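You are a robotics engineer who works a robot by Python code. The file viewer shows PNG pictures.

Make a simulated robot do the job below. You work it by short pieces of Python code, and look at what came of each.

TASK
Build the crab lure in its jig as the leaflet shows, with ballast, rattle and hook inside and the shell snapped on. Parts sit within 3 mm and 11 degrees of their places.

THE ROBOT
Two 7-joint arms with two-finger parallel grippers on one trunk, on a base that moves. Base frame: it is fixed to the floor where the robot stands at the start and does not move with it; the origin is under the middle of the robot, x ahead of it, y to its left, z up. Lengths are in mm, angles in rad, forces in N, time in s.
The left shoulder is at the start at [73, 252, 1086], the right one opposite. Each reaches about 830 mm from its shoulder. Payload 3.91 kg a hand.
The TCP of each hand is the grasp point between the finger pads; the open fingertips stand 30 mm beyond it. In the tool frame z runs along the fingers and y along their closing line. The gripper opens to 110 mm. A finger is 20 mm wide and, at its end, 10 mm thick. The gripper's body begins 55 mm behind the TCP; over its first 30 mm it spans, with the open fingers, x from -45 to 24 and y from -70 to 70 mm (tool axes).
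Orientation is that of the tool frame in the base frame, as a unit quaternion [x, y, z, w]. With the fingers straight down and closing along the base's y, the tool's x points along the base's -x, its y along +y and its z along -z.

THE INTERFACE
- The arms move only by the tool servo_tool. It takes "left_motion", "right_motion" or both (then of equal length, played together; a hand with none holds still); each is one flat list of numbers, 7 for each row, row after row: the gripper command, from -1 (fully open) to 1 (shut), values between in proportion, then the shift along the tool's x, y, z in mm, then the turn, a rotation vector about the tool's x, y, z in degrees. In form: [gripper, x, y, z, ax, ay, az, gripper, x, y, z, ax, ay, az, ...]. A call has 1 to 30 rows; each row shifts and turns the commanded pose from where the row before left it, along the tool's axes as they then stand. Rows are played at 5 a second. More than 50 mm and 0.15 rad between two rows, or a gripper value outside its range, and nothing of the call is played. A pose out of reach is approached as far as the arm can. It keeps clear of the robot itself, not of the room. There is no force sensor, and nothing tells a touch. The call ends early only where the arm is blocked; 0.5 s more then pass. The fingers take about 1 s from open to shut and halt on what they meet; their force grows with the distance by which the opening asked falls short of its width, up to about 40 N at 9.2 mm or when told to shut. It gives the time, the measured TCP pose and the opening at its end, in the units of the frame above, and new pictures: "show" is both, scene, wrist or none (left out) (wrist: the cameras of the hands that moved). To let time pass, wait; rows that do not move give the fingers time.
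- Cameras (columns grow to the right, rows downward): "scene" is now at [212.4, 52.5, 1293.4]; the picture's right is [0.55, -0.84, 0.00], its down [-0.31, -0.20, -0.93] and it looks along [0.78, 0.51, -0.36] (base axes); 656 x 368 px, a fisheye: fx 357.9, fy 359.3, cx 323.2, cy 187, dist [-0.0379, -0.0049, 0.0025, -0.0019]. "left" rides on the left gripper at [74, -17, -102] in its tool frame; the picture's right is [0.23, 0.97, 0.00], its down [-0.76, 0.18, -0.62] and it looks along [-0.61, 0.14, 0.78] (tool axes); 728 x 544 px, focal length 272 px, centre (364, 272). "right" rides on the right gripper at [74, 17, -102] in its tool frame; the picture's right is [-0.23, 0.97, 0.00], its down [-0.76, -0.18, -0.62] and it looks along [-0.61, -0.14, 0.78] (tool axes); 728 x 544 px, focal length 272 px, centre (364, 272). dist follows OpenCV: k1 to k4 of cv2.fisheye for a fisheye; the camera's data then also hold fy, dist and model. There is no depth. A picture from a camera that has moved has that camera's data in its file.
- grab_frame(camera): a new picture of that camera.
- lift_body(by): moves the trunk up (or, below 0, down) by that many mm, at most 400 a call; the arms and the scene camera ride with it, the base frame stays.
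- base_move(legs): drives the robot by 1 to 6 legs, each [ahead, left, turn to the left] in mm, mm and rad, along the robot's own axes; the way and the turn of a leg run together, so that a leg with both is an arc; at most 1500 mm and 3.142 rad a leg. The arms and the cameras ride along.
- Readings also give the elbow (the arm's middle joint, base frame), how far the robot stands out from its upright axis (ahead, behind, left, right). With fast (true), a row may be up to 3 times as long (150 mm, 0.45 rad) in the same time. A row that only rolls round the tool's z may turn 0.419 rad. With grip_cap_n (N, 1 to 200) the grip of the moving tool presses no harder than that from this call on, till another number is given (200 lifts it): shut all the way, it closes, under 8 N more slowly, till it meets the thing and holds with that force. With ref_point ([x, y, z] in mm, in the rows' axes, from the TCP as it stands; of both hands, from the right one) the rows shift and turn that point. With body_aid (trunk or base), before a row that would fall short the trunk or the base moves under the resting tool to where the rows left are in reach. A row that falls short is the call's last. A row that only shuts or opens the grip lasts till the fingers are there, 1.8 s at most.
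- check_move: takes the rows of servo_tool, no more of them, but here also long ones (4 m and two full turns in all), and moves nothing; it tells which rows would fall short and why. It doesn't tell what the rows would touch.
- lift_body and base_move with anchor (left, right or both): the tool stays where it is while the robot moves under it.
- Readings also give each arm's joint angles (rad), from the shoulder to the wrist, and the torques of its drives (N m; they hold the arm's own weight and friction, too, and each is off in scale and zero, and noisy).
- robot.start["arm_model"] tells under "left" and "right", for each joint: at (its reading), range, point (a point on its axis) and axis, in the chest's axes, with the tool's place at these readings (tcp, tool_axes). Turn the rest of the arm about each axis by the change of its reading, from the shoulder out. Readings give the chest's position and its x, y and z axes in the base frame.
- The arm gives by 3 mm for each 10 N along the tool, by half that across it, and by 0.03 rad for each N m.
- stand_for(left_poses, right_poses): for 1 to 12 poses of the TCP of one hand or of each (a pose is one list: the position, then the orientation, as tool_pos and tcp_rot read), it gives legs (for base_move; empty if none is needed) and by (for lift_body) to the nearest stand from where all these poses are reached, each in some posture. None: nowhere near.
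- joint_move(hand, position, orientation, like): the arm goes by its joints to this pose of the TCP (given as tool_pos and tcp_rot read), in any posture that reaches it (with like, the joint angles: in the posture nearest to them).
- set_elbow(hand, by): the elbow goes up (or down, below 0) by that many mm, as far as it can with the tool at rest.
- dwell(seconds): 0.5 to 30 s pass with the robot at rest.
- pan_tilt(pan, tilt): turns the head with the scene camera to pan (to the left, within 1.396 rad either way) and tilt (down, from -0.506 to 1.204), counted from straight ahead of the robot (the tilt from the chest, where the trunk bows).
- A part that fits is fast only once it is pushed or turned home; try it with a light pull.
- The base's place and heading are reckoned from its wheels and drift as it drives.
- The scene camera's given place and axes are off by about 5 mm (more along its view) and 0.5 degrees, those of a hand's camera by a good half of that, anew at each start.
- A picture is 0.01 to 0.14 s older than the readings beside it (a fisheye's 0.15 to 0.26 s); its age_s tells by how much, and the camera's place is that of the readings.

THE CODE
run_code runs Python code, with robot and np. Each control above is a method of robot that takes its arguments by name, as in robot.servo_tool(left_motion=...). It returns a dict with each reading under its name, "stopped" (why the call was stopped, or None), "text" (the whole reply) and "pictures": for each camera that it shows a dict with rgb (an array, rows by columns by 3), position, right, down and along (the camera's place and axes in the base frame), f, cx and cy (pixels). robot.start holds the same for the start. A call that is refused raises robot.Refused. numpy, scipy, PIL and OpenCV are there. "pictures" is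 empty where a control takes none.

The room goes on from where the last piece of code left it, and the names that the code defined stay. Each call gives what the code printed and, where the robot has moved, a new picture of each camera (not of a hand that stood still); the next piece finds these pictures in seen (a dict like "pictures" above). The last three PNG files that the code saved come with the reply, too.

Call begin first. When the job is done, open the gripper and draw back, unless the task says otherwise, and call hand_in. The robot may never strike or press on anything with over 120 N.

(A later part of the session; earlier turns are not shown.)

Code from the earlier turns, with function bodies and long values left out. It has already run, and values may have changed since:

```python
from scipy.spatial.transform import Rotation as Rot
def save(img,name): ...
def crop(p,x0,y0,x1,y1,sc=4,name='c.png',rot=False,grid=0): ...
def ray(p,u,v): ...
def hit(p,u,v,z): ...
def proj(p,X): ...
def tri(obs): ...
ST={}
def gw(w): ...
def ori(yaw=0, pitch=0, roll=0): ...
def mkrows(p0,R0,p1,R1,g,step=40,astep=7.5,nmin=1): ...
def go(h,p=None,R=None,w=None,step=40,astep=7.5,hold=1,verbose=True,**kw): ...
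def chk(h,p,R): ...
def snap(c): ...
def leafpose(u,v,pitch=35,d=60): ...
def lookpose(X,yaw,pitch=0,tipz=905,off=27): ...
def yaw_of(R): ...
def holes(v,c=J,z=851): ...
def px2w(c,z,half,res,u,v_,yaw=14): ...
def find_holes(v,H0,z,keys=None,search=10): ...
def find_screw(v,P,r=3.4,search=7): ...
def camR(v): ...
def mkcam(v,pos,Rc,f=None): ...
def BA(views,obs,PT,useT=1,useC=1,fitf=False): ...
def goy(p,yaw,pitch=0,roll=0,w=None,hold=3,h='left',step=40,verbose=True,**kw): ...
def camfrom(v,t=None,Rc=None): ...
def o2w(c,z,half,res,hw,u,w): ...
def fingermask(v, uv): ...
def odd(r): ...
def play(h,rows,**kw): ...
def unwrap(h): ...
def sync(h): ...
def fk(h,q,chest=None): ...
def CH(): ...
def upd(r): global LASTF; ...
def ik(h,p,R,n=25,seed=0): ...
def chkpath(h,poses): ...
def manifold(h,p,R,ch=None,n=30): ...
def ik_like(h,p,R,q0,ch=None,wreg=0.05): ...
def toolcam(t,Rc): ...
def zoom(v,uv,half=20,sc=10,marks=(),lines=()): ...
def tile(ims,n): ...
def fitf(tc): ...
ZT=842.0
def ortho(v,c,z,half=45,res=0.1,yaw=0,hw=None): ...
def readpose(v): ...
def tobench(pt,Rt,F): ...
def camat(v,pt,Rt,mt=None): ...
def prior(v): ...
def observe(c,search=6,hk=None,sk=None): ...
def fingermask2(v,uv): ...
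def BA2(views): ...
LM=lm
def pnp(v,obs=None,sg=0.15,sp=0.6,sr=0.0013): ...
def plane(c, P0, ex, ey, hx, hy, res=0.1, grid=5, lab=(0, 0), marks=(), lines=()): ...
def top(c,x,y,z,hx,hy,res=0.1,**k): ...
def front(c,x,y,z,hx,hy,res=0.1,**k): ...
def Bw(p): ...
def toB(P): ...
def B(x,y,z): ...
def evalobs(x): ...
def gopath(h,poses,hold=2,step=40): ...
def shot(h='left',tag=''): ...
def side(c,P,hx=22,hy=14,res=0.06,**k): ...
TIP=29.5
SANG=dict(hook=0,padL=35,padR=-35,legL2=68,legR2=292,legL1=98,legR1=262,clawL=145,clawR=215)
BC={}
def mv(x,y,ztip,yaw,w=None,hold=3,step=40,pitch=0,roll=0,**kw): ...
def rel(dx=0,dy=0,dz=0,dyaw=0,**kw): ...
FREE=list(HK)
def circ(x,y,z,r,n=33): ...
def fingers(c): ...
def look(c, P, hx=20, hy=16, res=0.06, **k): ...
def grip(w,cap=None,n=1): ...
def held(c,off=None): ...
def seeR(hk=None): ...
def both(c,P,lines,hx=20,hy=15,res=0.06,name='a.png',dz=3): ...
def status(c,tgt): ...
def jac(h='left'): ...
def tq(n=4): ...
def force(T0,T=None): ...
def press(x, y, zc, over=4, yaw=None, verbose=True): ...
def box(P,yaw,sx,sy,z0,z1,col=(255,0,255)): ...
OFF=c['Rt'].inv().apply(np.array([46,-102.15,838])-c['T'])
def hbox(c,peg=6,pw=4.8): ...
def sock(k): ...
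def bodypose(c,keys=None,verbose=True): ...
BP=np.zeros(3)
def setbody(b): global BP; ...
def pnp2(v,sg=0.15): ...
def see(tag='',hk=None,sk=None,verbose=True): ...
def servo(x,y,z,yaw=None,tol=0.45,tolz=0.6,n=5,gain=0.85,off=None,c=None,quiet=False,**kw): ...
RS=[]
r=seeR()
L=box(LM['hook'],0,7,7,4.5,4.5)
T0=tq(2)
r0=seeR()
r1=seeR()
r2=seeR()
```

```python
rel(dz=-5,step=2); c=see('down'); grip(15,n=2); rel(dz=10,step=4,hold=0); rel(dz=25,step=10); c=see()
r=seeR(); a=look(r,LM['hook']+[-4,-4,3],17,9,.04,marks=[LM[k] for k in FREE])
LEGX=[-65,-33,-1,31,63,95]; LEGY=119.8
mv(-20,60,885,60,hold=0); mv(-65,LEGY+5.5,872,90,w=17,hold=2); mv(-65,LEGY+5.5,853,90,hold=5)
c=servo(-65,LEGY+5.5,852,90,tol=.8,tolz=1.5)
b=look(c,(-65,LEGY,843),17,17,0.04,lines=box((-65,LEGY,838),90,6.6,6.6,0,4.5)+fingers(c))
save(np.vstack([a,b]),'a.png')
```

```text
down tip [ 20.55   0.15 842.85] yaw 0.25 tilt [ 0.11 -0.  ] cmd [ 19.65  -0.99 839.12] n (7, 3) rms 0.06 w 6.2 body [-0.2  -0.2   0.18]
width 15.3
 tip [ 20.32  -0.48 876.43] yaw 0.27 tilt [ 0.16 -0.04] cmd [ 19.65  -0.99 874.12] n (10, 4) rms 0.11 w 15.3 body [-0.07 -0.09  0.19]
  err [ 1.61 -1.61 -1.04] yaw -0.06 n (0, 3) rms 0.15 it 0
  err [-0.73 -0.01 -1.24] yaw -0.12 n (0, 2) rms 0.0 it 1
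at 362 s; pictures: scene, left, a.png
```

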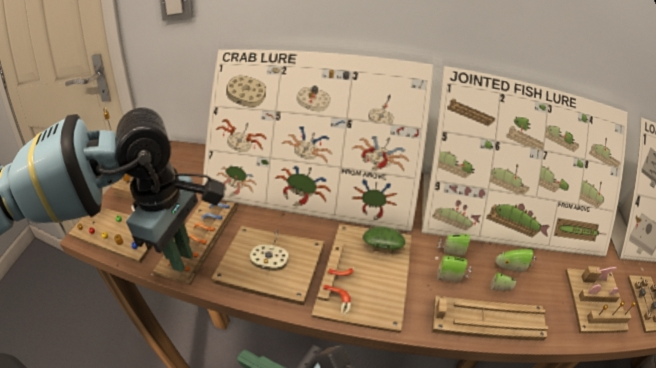

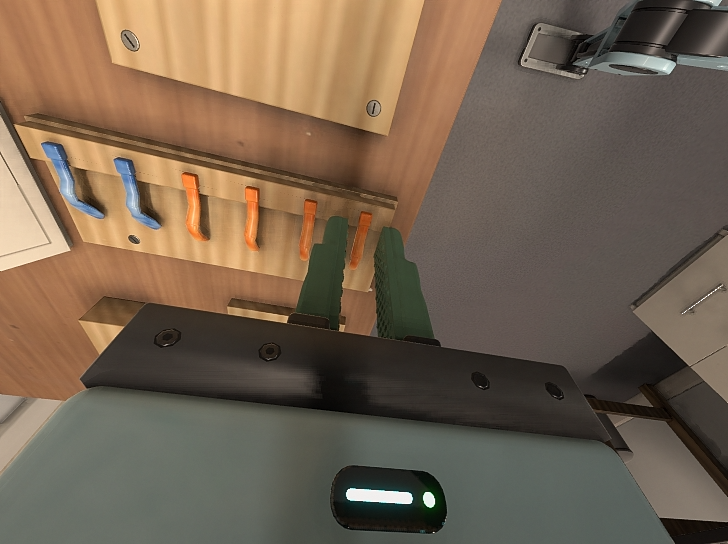

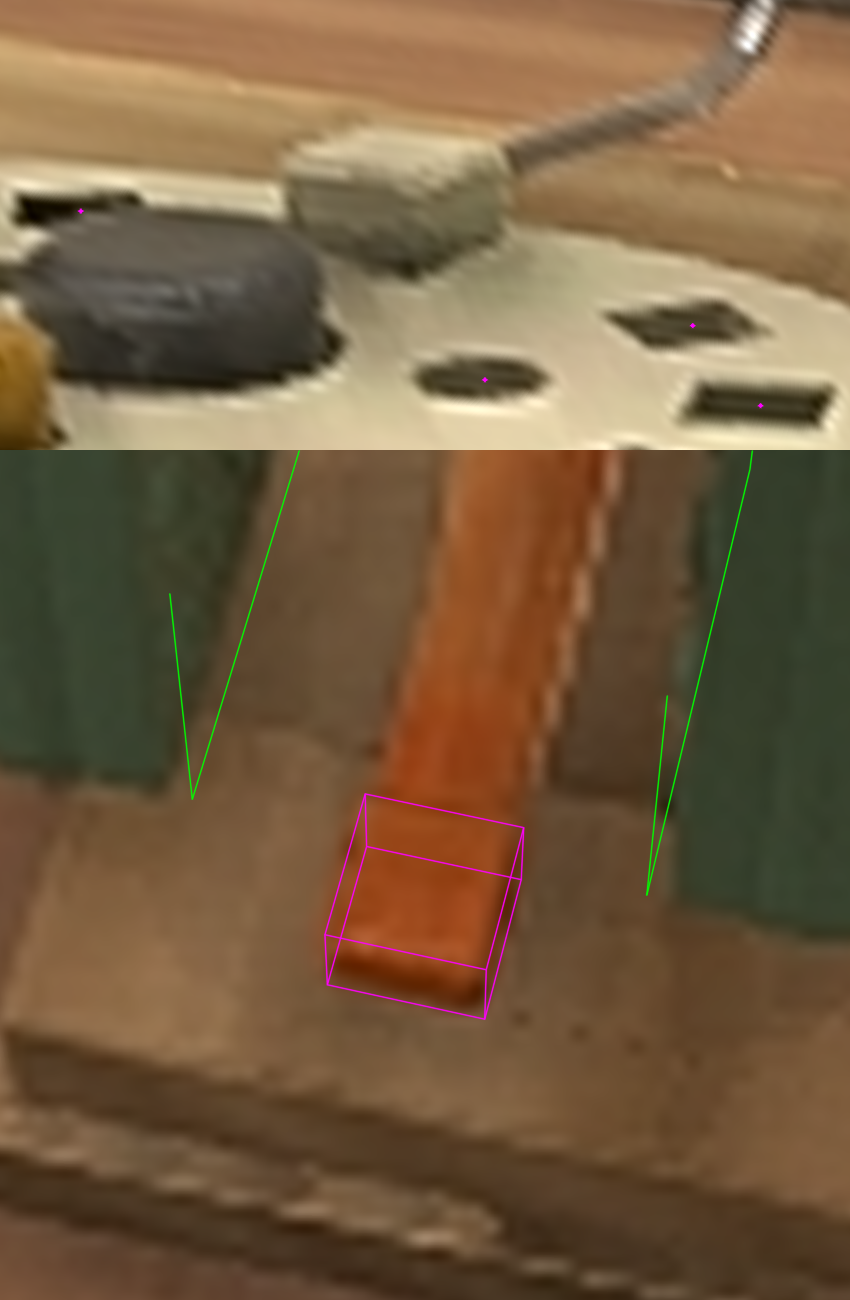

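```python
def hbox(c,peg=7.2,pw=4.8): 
    P=held(c); return box(P,c['yaw'],6.6,6.6,0,4.4)+box(P,c['yaw'],pw,pw,-peg,-peg,(255,255,0))
def pick(x,y,yaw,so=5.5,ztip=838.8,cap=20,c=None,name='a.png'):
    global OFF
    d=Rot.from_euler('z',yaw,degrees=True).apply([so,0,0])
    c=servo(x+d[0],y+d[1],ztip+3,yaw,tol=.7,tolz=1.0,n=4,c=c,quiet=True)
    c=servo(x+d[0],y+d[1],ztip,yaw,tol=.55,tolz=.45,n=8,gain=.8,c=c,quiet=True)
    a0=look(c,(x,y,841),12,14,0.05,lines=box((x,y,838),yaw,6.6,6.6,0,4.4))
    grip(11); grip(0,cap,3)
    c=see('gripped'); OFF=c['Rt'].inv().apply(np.array([x,y,838])-c['T']); print('OFF',OFF.round(2)); OFF[1]=0
    a=look(c,held(c)+[0,0,3],12,14,0.05,lines=hbox(c)); T0=tq(2)
    rel(dz=13,step=3); c=see('lifted'); print(force(T0,tq(2)).round(1))
    b=look(c,held(c)+[0,0,3],12,14,0.05,lines=hbox(c))
    save(np.hstack([a0,a,b]),name); return c
def hover(k,z=10.5,via=None):
    yaw=SANG[k]; d=Rot.from_euler('z',yaw,degrees=True).apply([OFF[0],0,0]); P=LM[k]+d
    if BC['z']<880: rel(dz=885-BC['z'],step=20,hold=0)
    mv(P[0],P[1],885,yaw,hold=1); mv(P[0],P[1],ZT+z+4,yaw,hold=4,step=20)
    c=servo(k,0,z,yaw,off=OFF,tol=0.7,tolz=1,n=4,quiet=True,hk=[j for j in FREE if j!=k]); return c
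c=pick(-65,LEGY,90,c=c)
c=hover('legL2')
r=both(c,LM['legL2'],hbox(c)+sock('legL2'),hx=17,hy=14,res=.05,dz=7,name='b.png')
```

```text
err [-0.08  0.33  0.25] yaw -0.14 n (0, 2) rms 0.01 it 4
  err [-0.3  -0.26  0.18] yaw -0.12 n (0, 2) rms 0.02 it 6
width 11.3
width 6.4
gripped tip [-64.88 125.54 838.72] yaw 90.08 tilt [ 0.08 -0.09] cmd [-64.18 124.31 838.11] n (0, 2) rms 0.01 w 6.4 body [-0.07 -0.09  0.19]
OFF [ 5.74  0.13 30.22]
lifted tip [-64.76 125.67 851.61] yaw 90.09 tilt [ 0.12 -0.1 ] cmd [-64.18 124.31 851.11] n (0, 2) rms 0.01 w 6.4 body [-0.07 -0.09  0.19]
[-0.  -0.3  0.2]
  err [-0.35 -0.18  0.12] yaw 0.07 n (8, 2) rms 0.11 it 2
R n 9 [0.4  0.18 0.52] 0.12
at 381 s; pictures: scene, left, a.png, b.png
```

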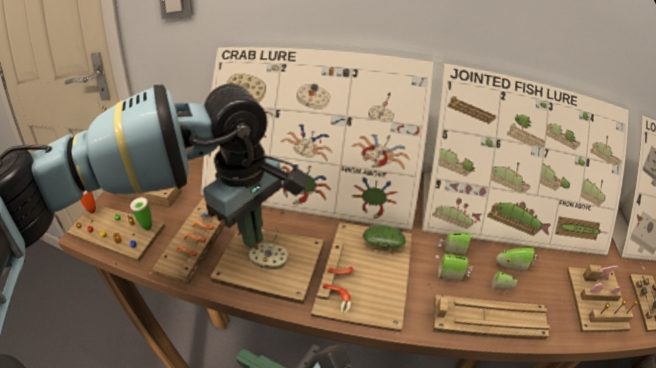

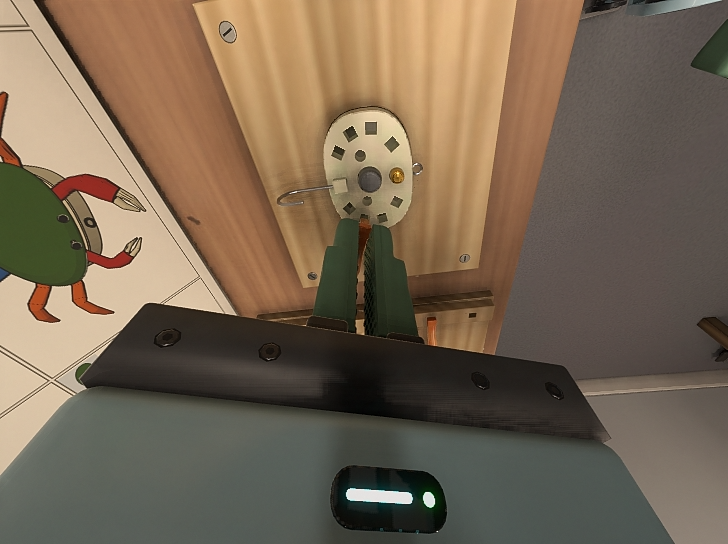

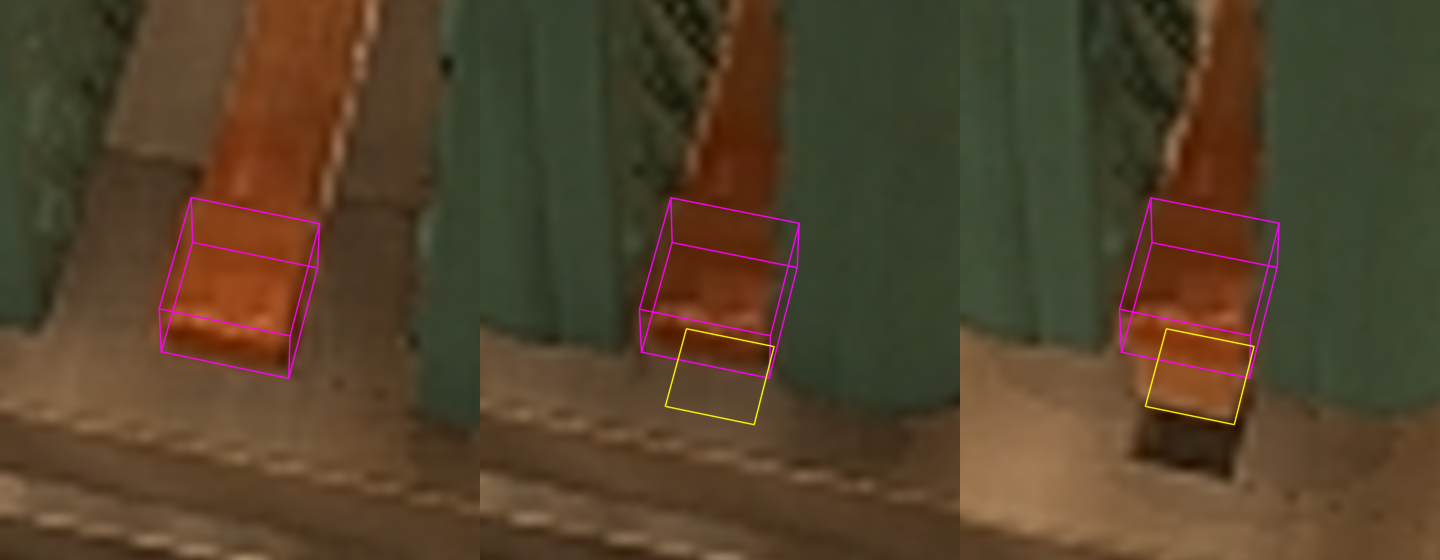

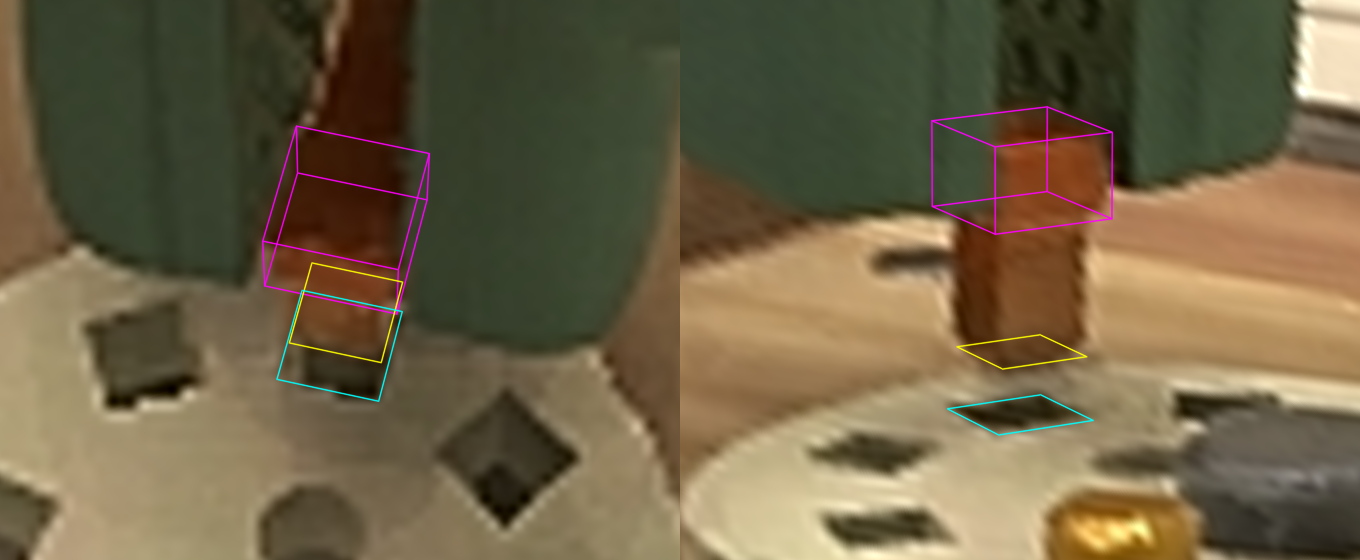

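```python
def insert(k,zend,c=None,tries=4):
    # zend: height of the block's underside over the body at which to stop
    hk=[j for j in FREE if j!=k]
    for t_ in range(tries):
        c=servo(k,0,8.2,SANG[k],off=OFF,tol=0.42,tolz=0.7,n=8,gain=0.8,c=c,quiet=True,hk=hk); P=held(c); T0=tq(2); e=LM[k]-P
        bz=c['tip'][2]-BC['z']
        rel(e[0]*.7,e[1]*.7,(ZT+4.8)-P[2],step=1.8); c=see(verbose=False,hk=hk); P=held(c); f=force(T0,tq(2))
        print('try',t_,'rel',(P-LM[k]).round(2),'lag',round(c['tip'][2]-BC['z']-bz,2),'F',f.round(1))
        if P[2]-ZT<6.2: break
        rel(dz=3.5,step=2); c=None
    else: raise RuntimeError('not in')
    for i in range(5):
        e=LM[k]-P; d=ZT+zend-P[2]
        if d>-0.6 or f[2]>4: break
        rel(e[0]*.5,e[1]*.5,max(d,-3),step=1.5); c=see(verbose=False,hk=hk); P=held(c); f=force(T0,tq(2))
        print('   rel',(P-LM[k]).round(2),'lag',round(c['tip'][2]-BC['z']-bz,2),'F',f.round(1))
    return c
c=insert('legL2',-1.0,c=c)
r=both(c,LM['legL2'],hbox(c)+sock('legL2'),hx=17,hy=14,res=.05,dz=4)
```

```text
err [-0.33 -0.09 -0.11] yaw 0.06 n (8, 2) rms 0.13 it 1
try 0 rel [ 0.51 -0.74  4.83] lag 0.03 F [ 0. -0. -0.]
   rel [-0.61 -0.17  1.63] lag -0.17 F [-0.  -0.   0.1]
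   rel [ 0.32  0.18 -0.12] lag 0.72 F [0.1 0.2 2.5]
   rel [ 0.63  0.21 -0.21] lag 1.51 F [-0.2  0.5  4.9]
R n 9 [0.19 0.13 0.6 ] 0.15
at 389 s; pictures: scene, left, a.png
```

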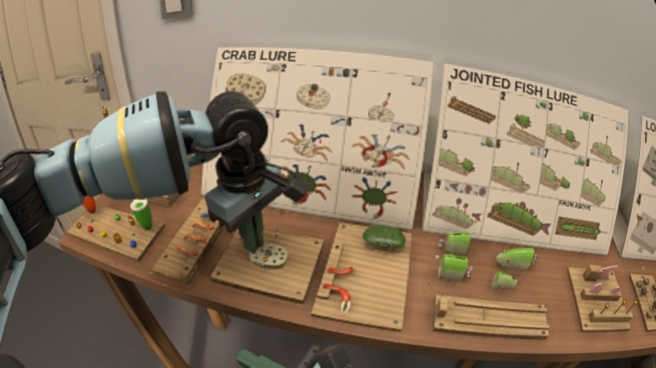

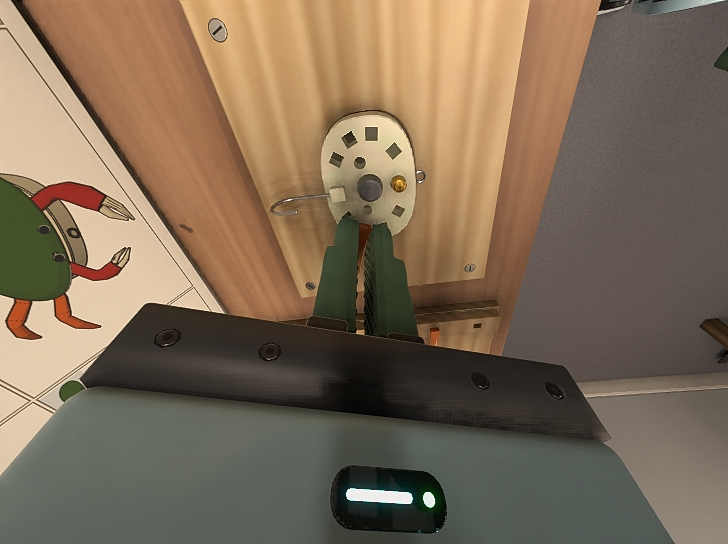

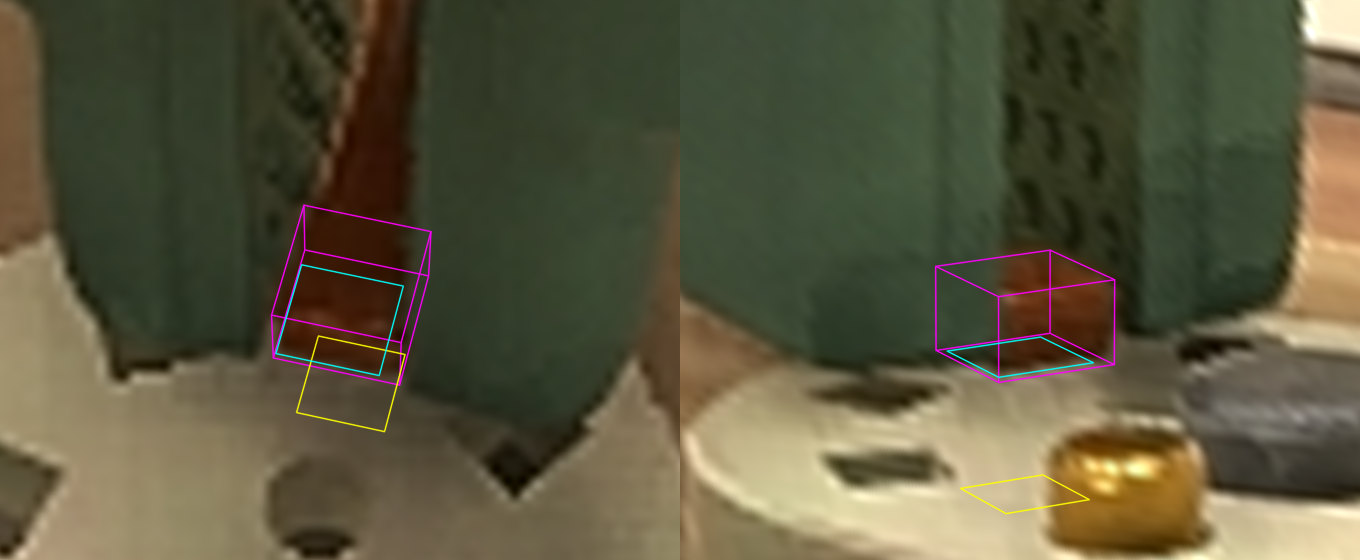

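```python
def release(k,w=12):
    grip(w,n=2); rel(dz=14,step=4,hold=0); rel(dz=20,step=10)
    if k in FREE: FREE.remove(k)
    c=see('released'); r=seeR()
    return np.hstack([look(c,LM[k]+[0,0,3],20,15,0.06,lines=box(LM[k],SANG[k],6.6,6.6,4.4,4.4)),look(r,LM[k]+[0,0,3],20,15,0.06,lines=box(LM[k],SANG[k],6.6,6.6,4.4,4.4))])
def topick(x,y,yaw,so=5.5):
    d=Rot.from_euler('z',yaw,degrees=True).apply([so,0,0])
    if BC['z']<878: rel(dz=880-BC['z'],step=20,hold=0)
    mv(x+d[0],y+d[1],880,yaw,w=17,hold=1); mv(x+d[0],y+d[1],851,yaw,hold=5,step=20)
save(release('legL2'),'c.png')
topick(LEGX[1],LEGY,90); c=pick(LEGX[1],LEGY,90)
c=hover('legR2')
r=both(c,LM['legR2'],hbox(c)+sock('legR2'),hx=17,hy=14,res=.05,dz=7,name='b.png')
```

```text
width 11.4
released tip [  9.47  28.22 875.33] yaw 68.13 tilt [-0.04  0.14] cmd [  7.78  27.09 873.81] n (9, 2) rms 0.07 w 11.4 body [-0.02 -0.09  0.17]
  err [ 0.31  0.12 -0.37] yaw -0.0 n (0, 2) rms 0.03 it 3
  err [-0.22  0.54  0.31] yaw -0.0 n (0, 2) rms 0.03 it 2
width 11.7
width 6.0
gripped tip [-32.96 124.74 838.46] yaw 89.99 tilt [ 0.1  -0.08] cmd [-33.49 123.65 838.04] n (0, 2) rms 0.03 w 6.0 body [-0.02 -0.09  0.17]
OFF [ 4.94  0.04 29.97]
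lifted tip [-34.22 124.39 850.99] yaw 89.95 tilt [ 0.02 -0.12] cmd [-33.49 123.65 851.04] n (0, 3) rms 0.15 w 6.0 body [-0.02 -0.09  0.17]
[0.  0.1 0.4]
  err [-0.41 -0.24  0.24] yaw -0.17 n (7, 2) rms 0.14 it 3
R n 9 [0.43 0.21 0.48] 0.11
at 416 s; pictures: scene, left, c.png, a.png, b.png
```

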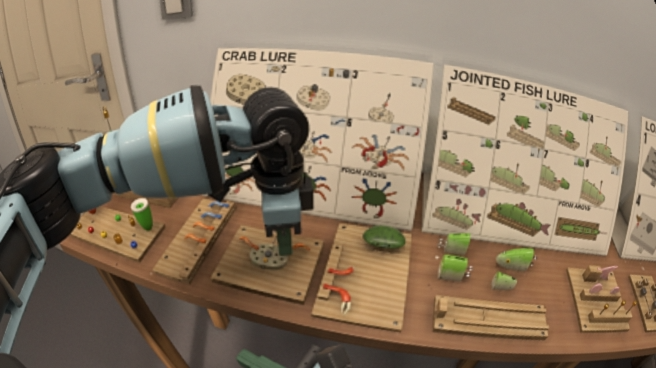

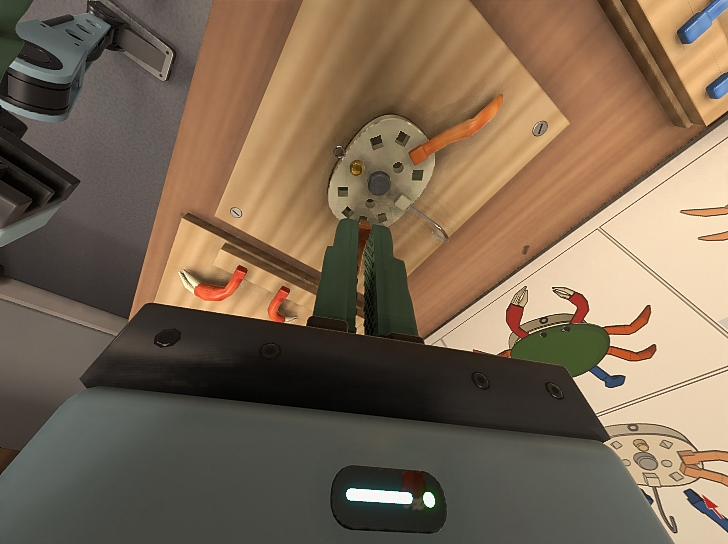

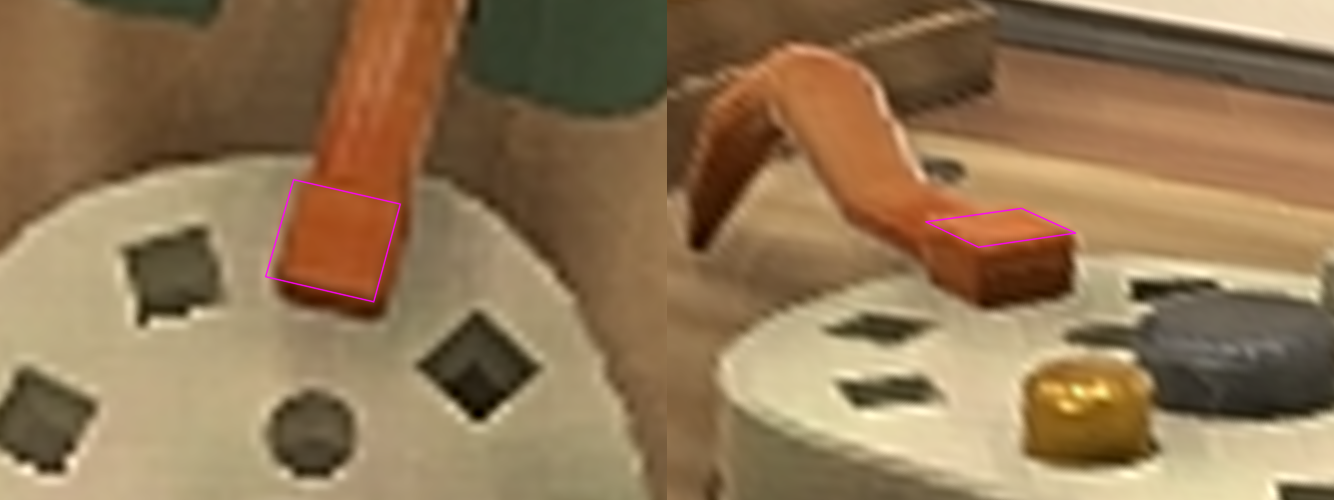

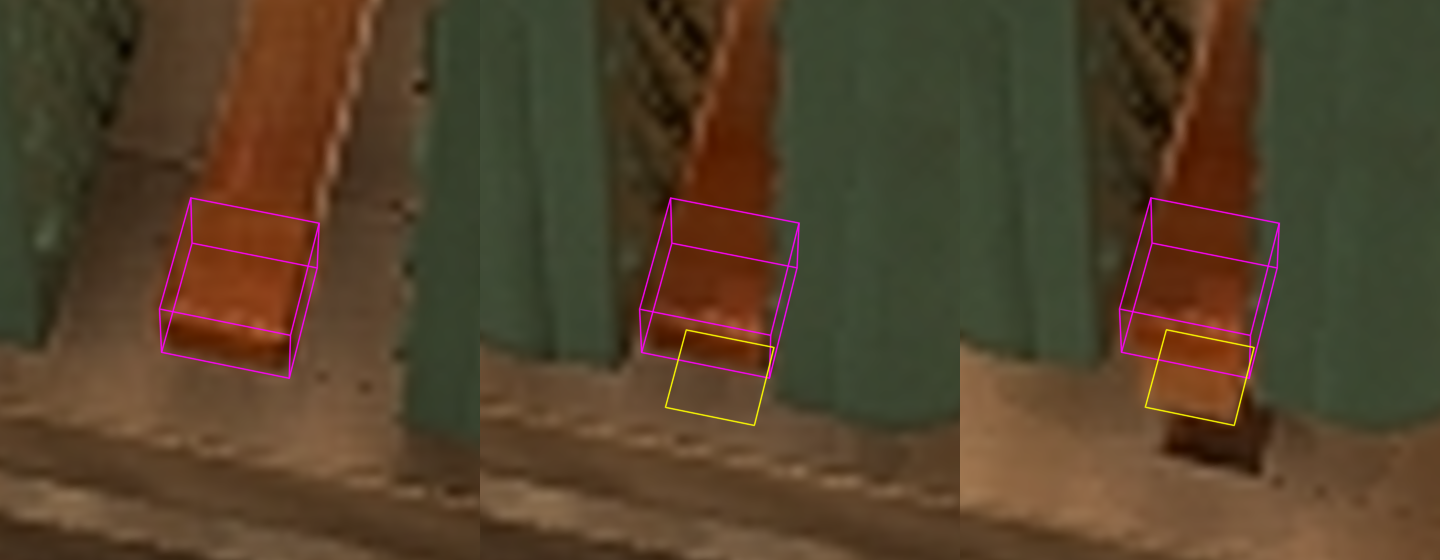

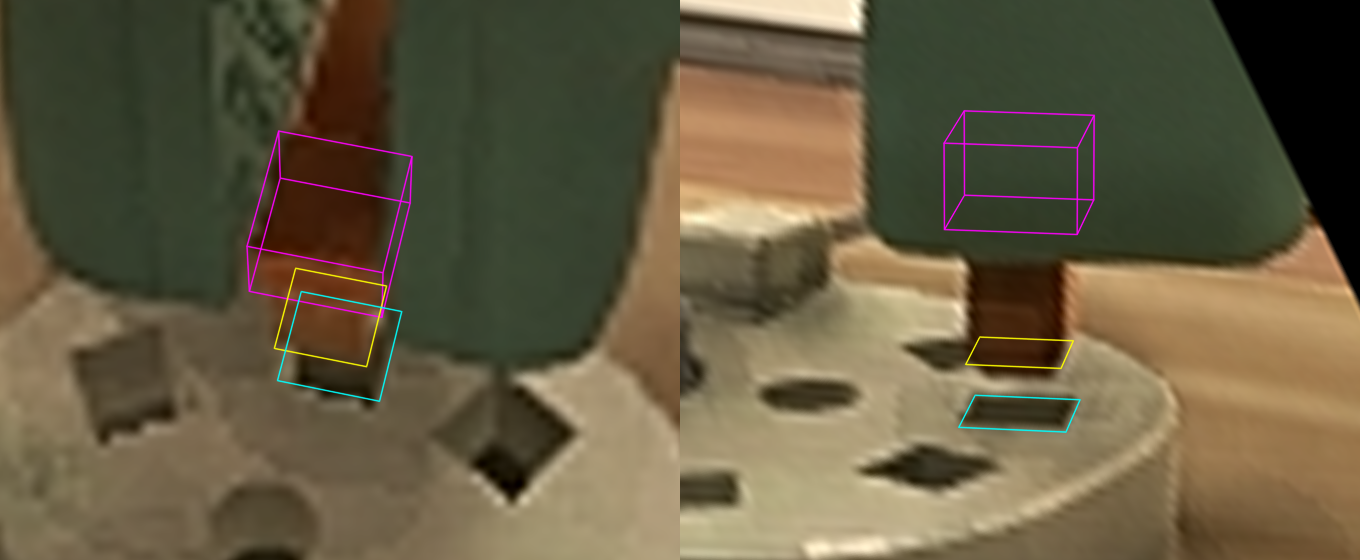

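```python
c=insert('legR2',-0.8,c=c)
save(release('legR2'),'c.png')
topick(LEGX[2],LEGY,90); c=pick(LEGX[2],LEGY,90,ztip=839.0)
c=hover('legL1')
r=both(c,LM['legL1'],hbox(c)+sock('legL1'),hx=17,hy=14,res=.05,dz=7,name='b.png')
```

```text
err [-0.37 -0.17 -0.17] yaw -0.18 n (6, 2) rms 0.11 it 1
try 0 rel [0.31 0.13 4.77] lag -0.03 F [-0.   0.1  0.2]
   rel [-0.6  -0.09  2.49] lag 0.68 F [-0.1  0.1  0. ]
   rel [-1.12  0.25  0.06] lag 1.26 F [ 0.4 -1.1  2.7]
   rel [-1.21  0.48  0.06] lag 2.12 F [ 0.3 -0.2  3.2]
   rel [-0.23  0.15 -0.06] lag 2.87 F [-1.8 -0.5  7. ]
width 12.2
released tip [  8.79 -27.99 875.15] yaw 292.33 tilt [-0.04 -0.18] cmd [  7.66 -27.96 872.92] n (8, 2) rms 0.11 w 12.1 body [-0.02 -0.09  0.17]
  err [ 0.06  0.1  -0.7 ] yaw -0.2 n (0, 3) rms 0.34 it 1
  err [0.48 0.26 0.17] yaw -0.24 n (0, 2) rms 0.03 it 4
width 10.7
width 6.3
gripped tip [ -1.48 125.06 838.7 ] yaw 90.24 tilt [-0.25 -0.16] cmd [ -1.56 123.19 838.31] n (0, 3) rms 0.06 w 6.3 body [-0.02 -0.09  0.17]
OFF [ 5.26 -0.46 30.22]
lifted tip [ -0.13 125.48 851.39] yaw 90.23 tilt [-0.2  -0.13] cmd [ -1.56 123.19 851.31] n (0, 3) rms 0.25 w 6.3 body [-0.02 -0.09  0.17]
[0.1 0.5 0.1]
  err [-0.17 -0.34  0.54] yaw 0.0 n (7, 2) rms 0.05 it 2
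R n 9 [0.45 0.2  0.5 ] 0.11
at 451 s; pictures: scene, left, c.png, a.png, b.png
```

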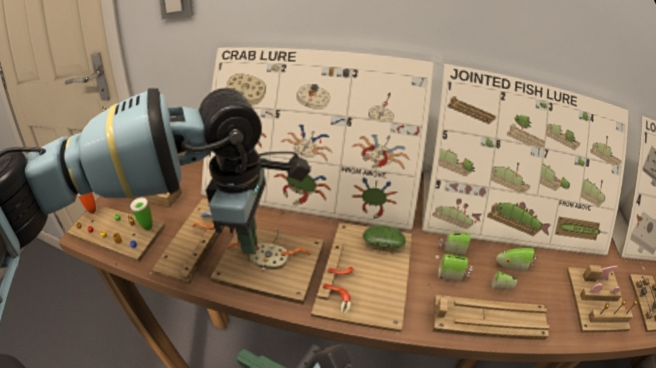

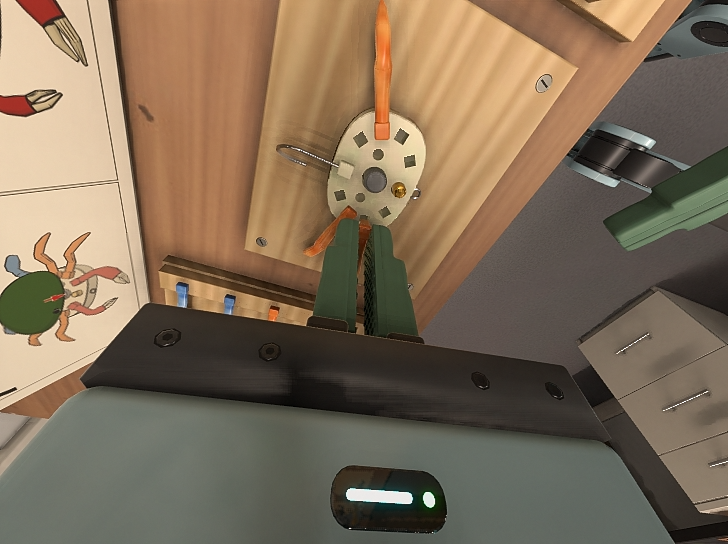

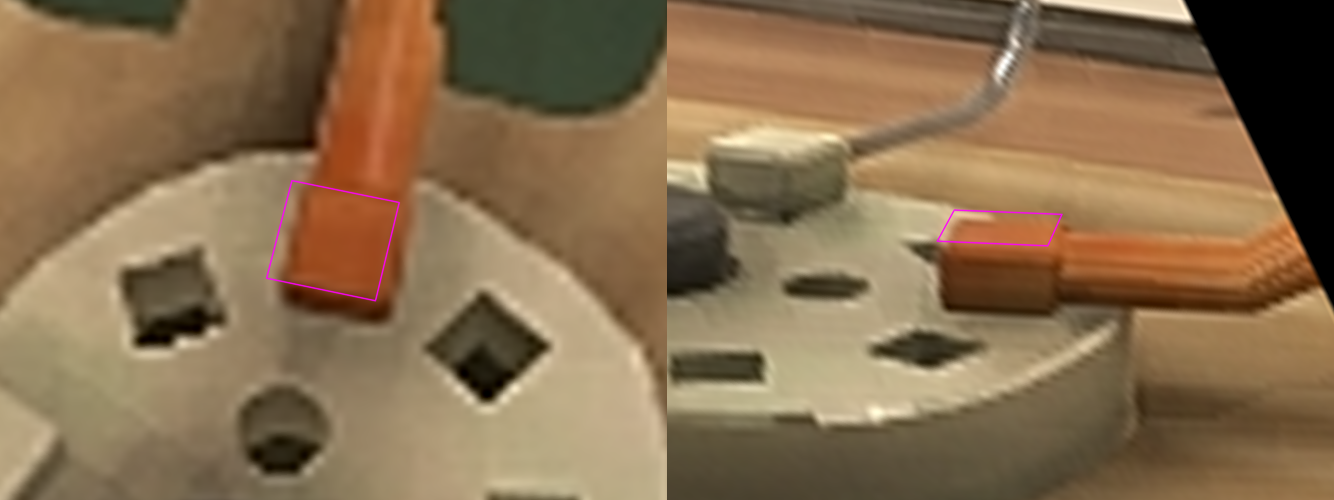

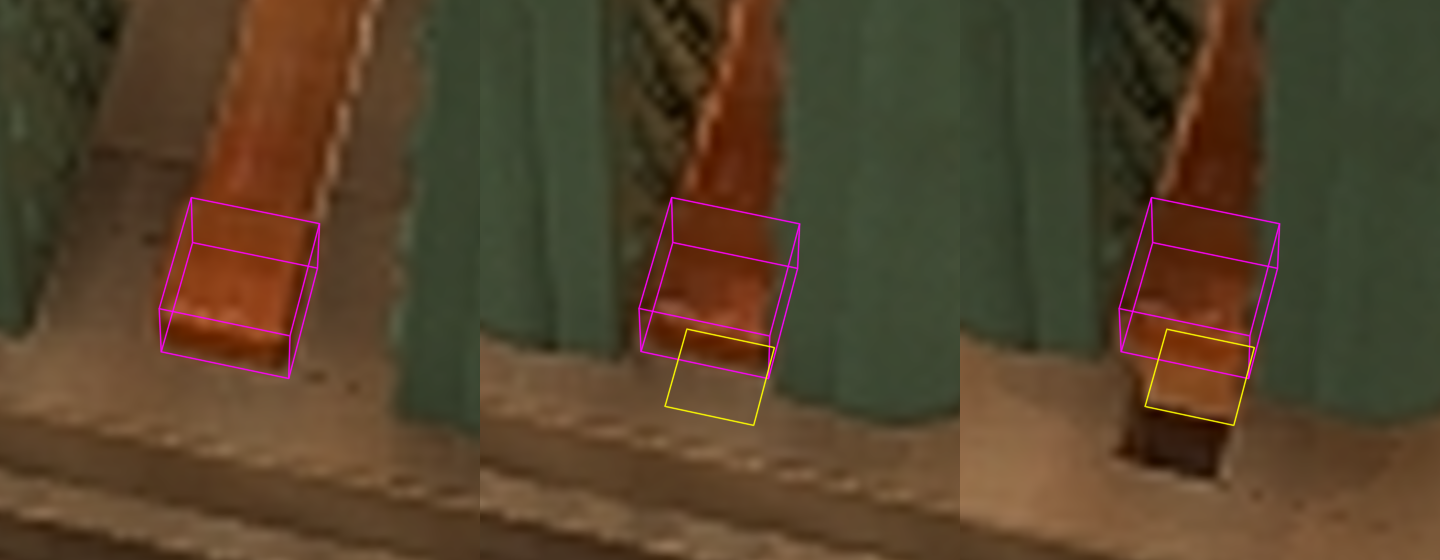

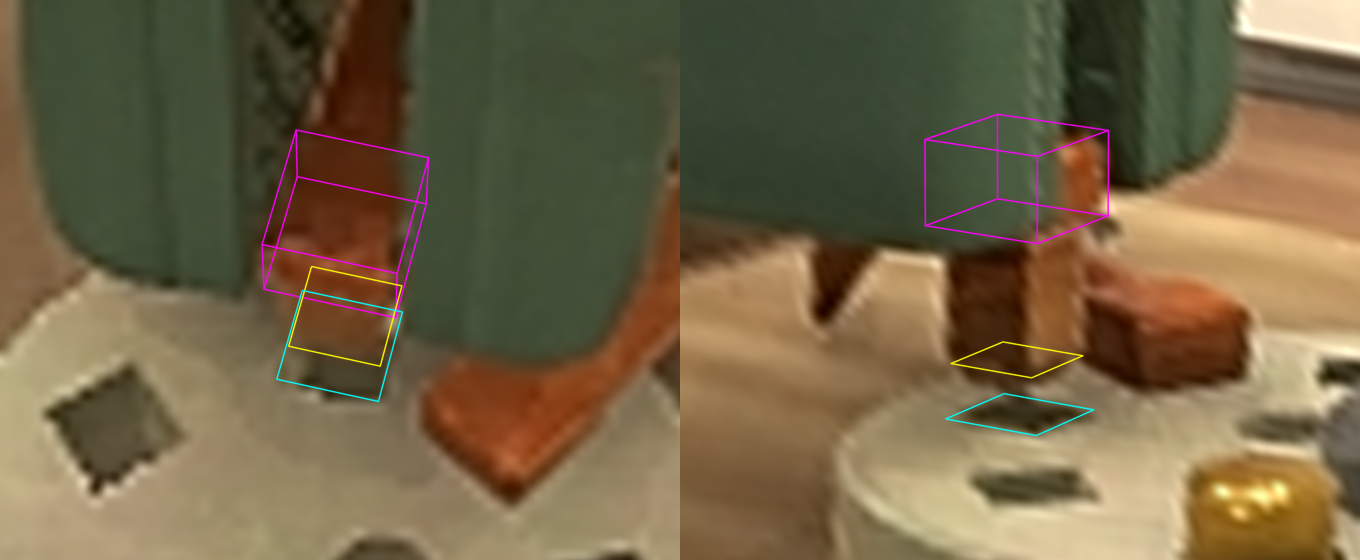

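```python
def see(tag='',hk=None,sk=None,verbose=True):
    v=shot('left',tag); v['obs']=observe(prior(v),search=3,hk=FREE if hk is None else hk,sk=sk); c=pnp2(v)
    if c.get('n',(0,0))[0]>=2 and c['n'][1]>=1 and c['rms']<0.35: setbody(c['body'])
    tip=c['T']+c['Rt'].apply([0,0,TIP]); c['tip']=tip; z=c['Rt'].apply([0,0,1])
    c['yaw']=(yaw_of(c['Rt'])-BC['yaw']+180)%360-180+BC['yaw']
    if verbose: print(tag,'tip',tip.round(2),'yaw',round(c['yaw'],2),'tilt',np.degrees(z[:2]).round(2),'cmd',np.round([BC['x'],BC['y'],BC['z']],2),'n',c.get('n'),'rms',round(c.get('rms',0),2),'w',ST['left']['w'],'body',BP.round(2))
    return c
hk=[j for j in FREE if j!='legL1']; c=see(hk=hk); c=see(hk=hk)
c=insert('legL1',3.3,c=c)
r=both(c,LM['legL1'],hbox(c)+sock('legL1'),hx=17,hy=14,res=.05,dz=4)
save(release('legL1',10.5),'c.png')
```

```text
tip [ -4.68  28.95 852.69] yaw 98.15 tilt [-0.27 -0.11] cmd [ -5.32  27.71 852.22] n (7, 2) rms 0.05 w 6.3 body [-0.19 -0.35 -0.59]
 tip [ -4.69  28.9  852.65] yaw 98.15 tilt [-0.25 -0.08] cmd [ -5.32  27.71 852.22] n (7, 2) rms 0.05 w 6.3 body [-0.19 -0.4  -0.61]
  err [-0.37  0.19 -0.67] yaw -0.24 n (7, 2) rms 0.05 it 3
try 0 rel [ 1.37 -0.01  7.95] lag 3.14 F [ 0.  -0.3  7.3]
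  err [-0.36  0.03  0.4 ] yaw -0.27 n (7, 2) rms 0.07 it 0
try 1 rel [ 0.23 -0.15  4.12] lag -0.68 F [-0.  -0.1 -0.9]
   rel [ 0.19 -0.17  3.27] lag -0.71 F [ 0.1 -0.  -0.3]
R n 9 [0.47 0.21 0.47] 0.12
width 10.1
released tip [ -3.12  28.79 880.31] yaw 97.67 tilt [-0.18 -0.24] cmd [ -4.28  26.95 880.18] n (7, 2) rms 0.04 w 10.1 body [ 0.27 -0.11 -1.23]
at 465 s; pictures: scene, left, a.png, c.png
```

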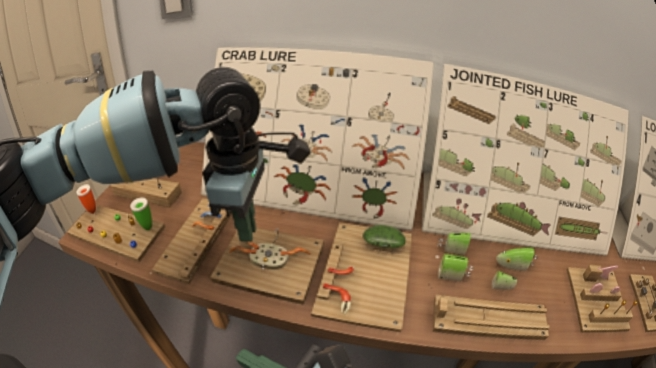

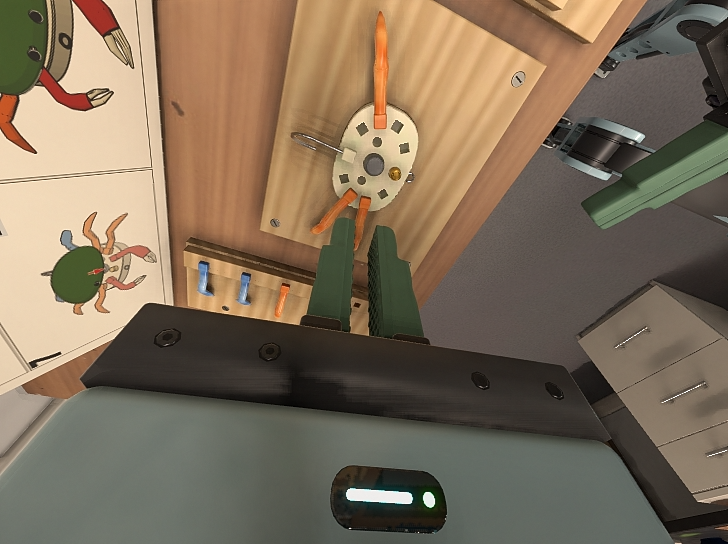

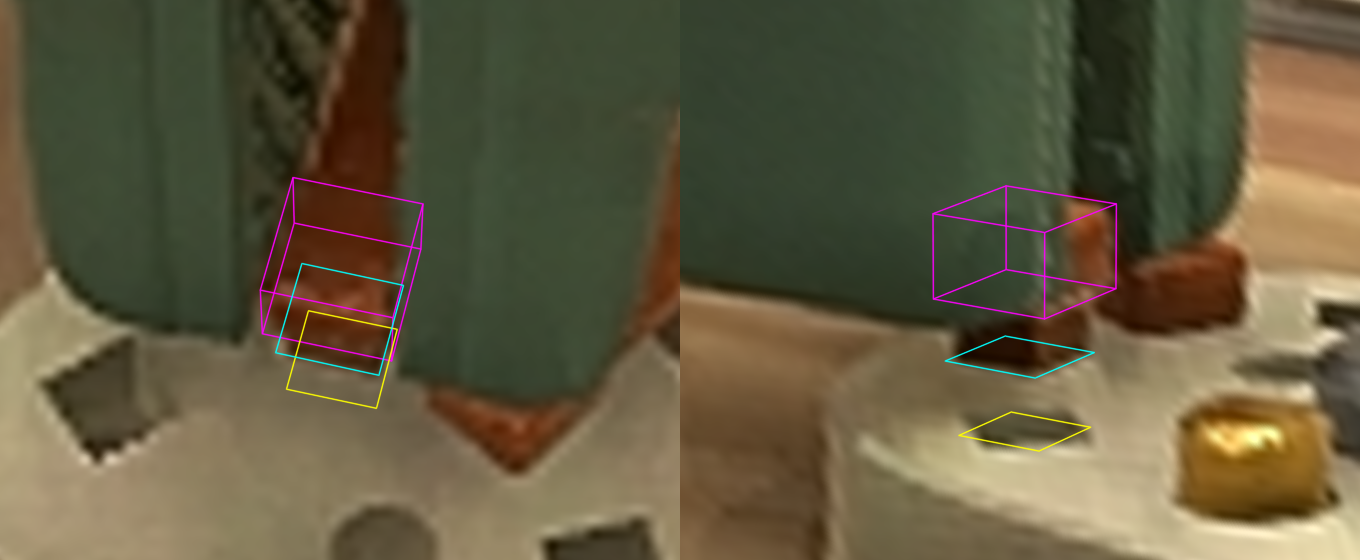

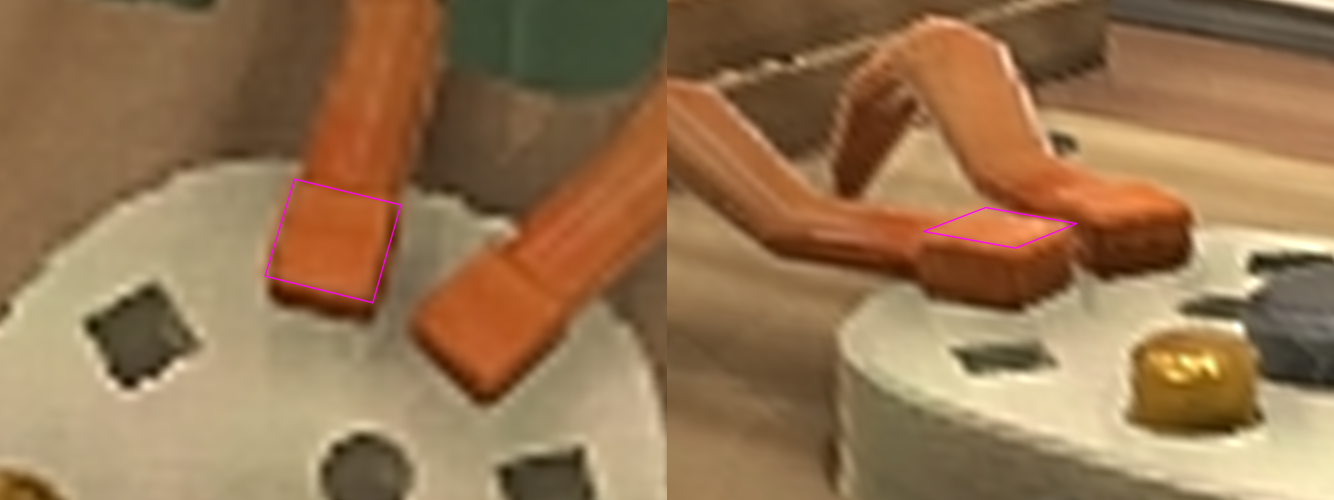

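```python
topick(LEGX[3],LEGY,90); c=pick(LEGX[3],LEGY,90,ztip=839.0)
c=hover('legR1')
r=both(c,LM['legR1'],hbox(c)+sock('legR1'),hx=17,hy=14,res=.05,dz=7,name='b.png')
```

```text
err [ 0.4  -0.11  0.57] yaw -0.2 n (0, 3) rms 0.08 it 2
  err [ 0.34 -0.22  0.38] yaw -0.2 n (0, 3) rms 0.1 it 7
width 11.4
width 6.2
gripped tip [ 30.68 125.53 838.59] yaw 90.2 tilt [ 0.01 -0.23] cmd [ 31.31 123.42 837.93] n (0, 3) rms 0.07 w 6.2 body [ 0.27 -0.11 -1.23]
OFF [ 5.72 -0.3  30.11]
lifted tip [ 30.51 125.96 851.89] yaw 90.22 tilt [-0.01 -0.21] cmd [ 31.31 123.42 850.93] n (0, 3) rms 0.04 w 6.2 body [ 0.27 -0.11 -1.23]
[-0.1  0.1  0.2]
  err [ 0.33  0.36 -0.02] yaw 0.14 n (6, 2) rms 0.1 it 2
R n 9 [0.48 0.24 0.44] 0.12
at 490 s; pictures: scene, left, a.png, b.png
```

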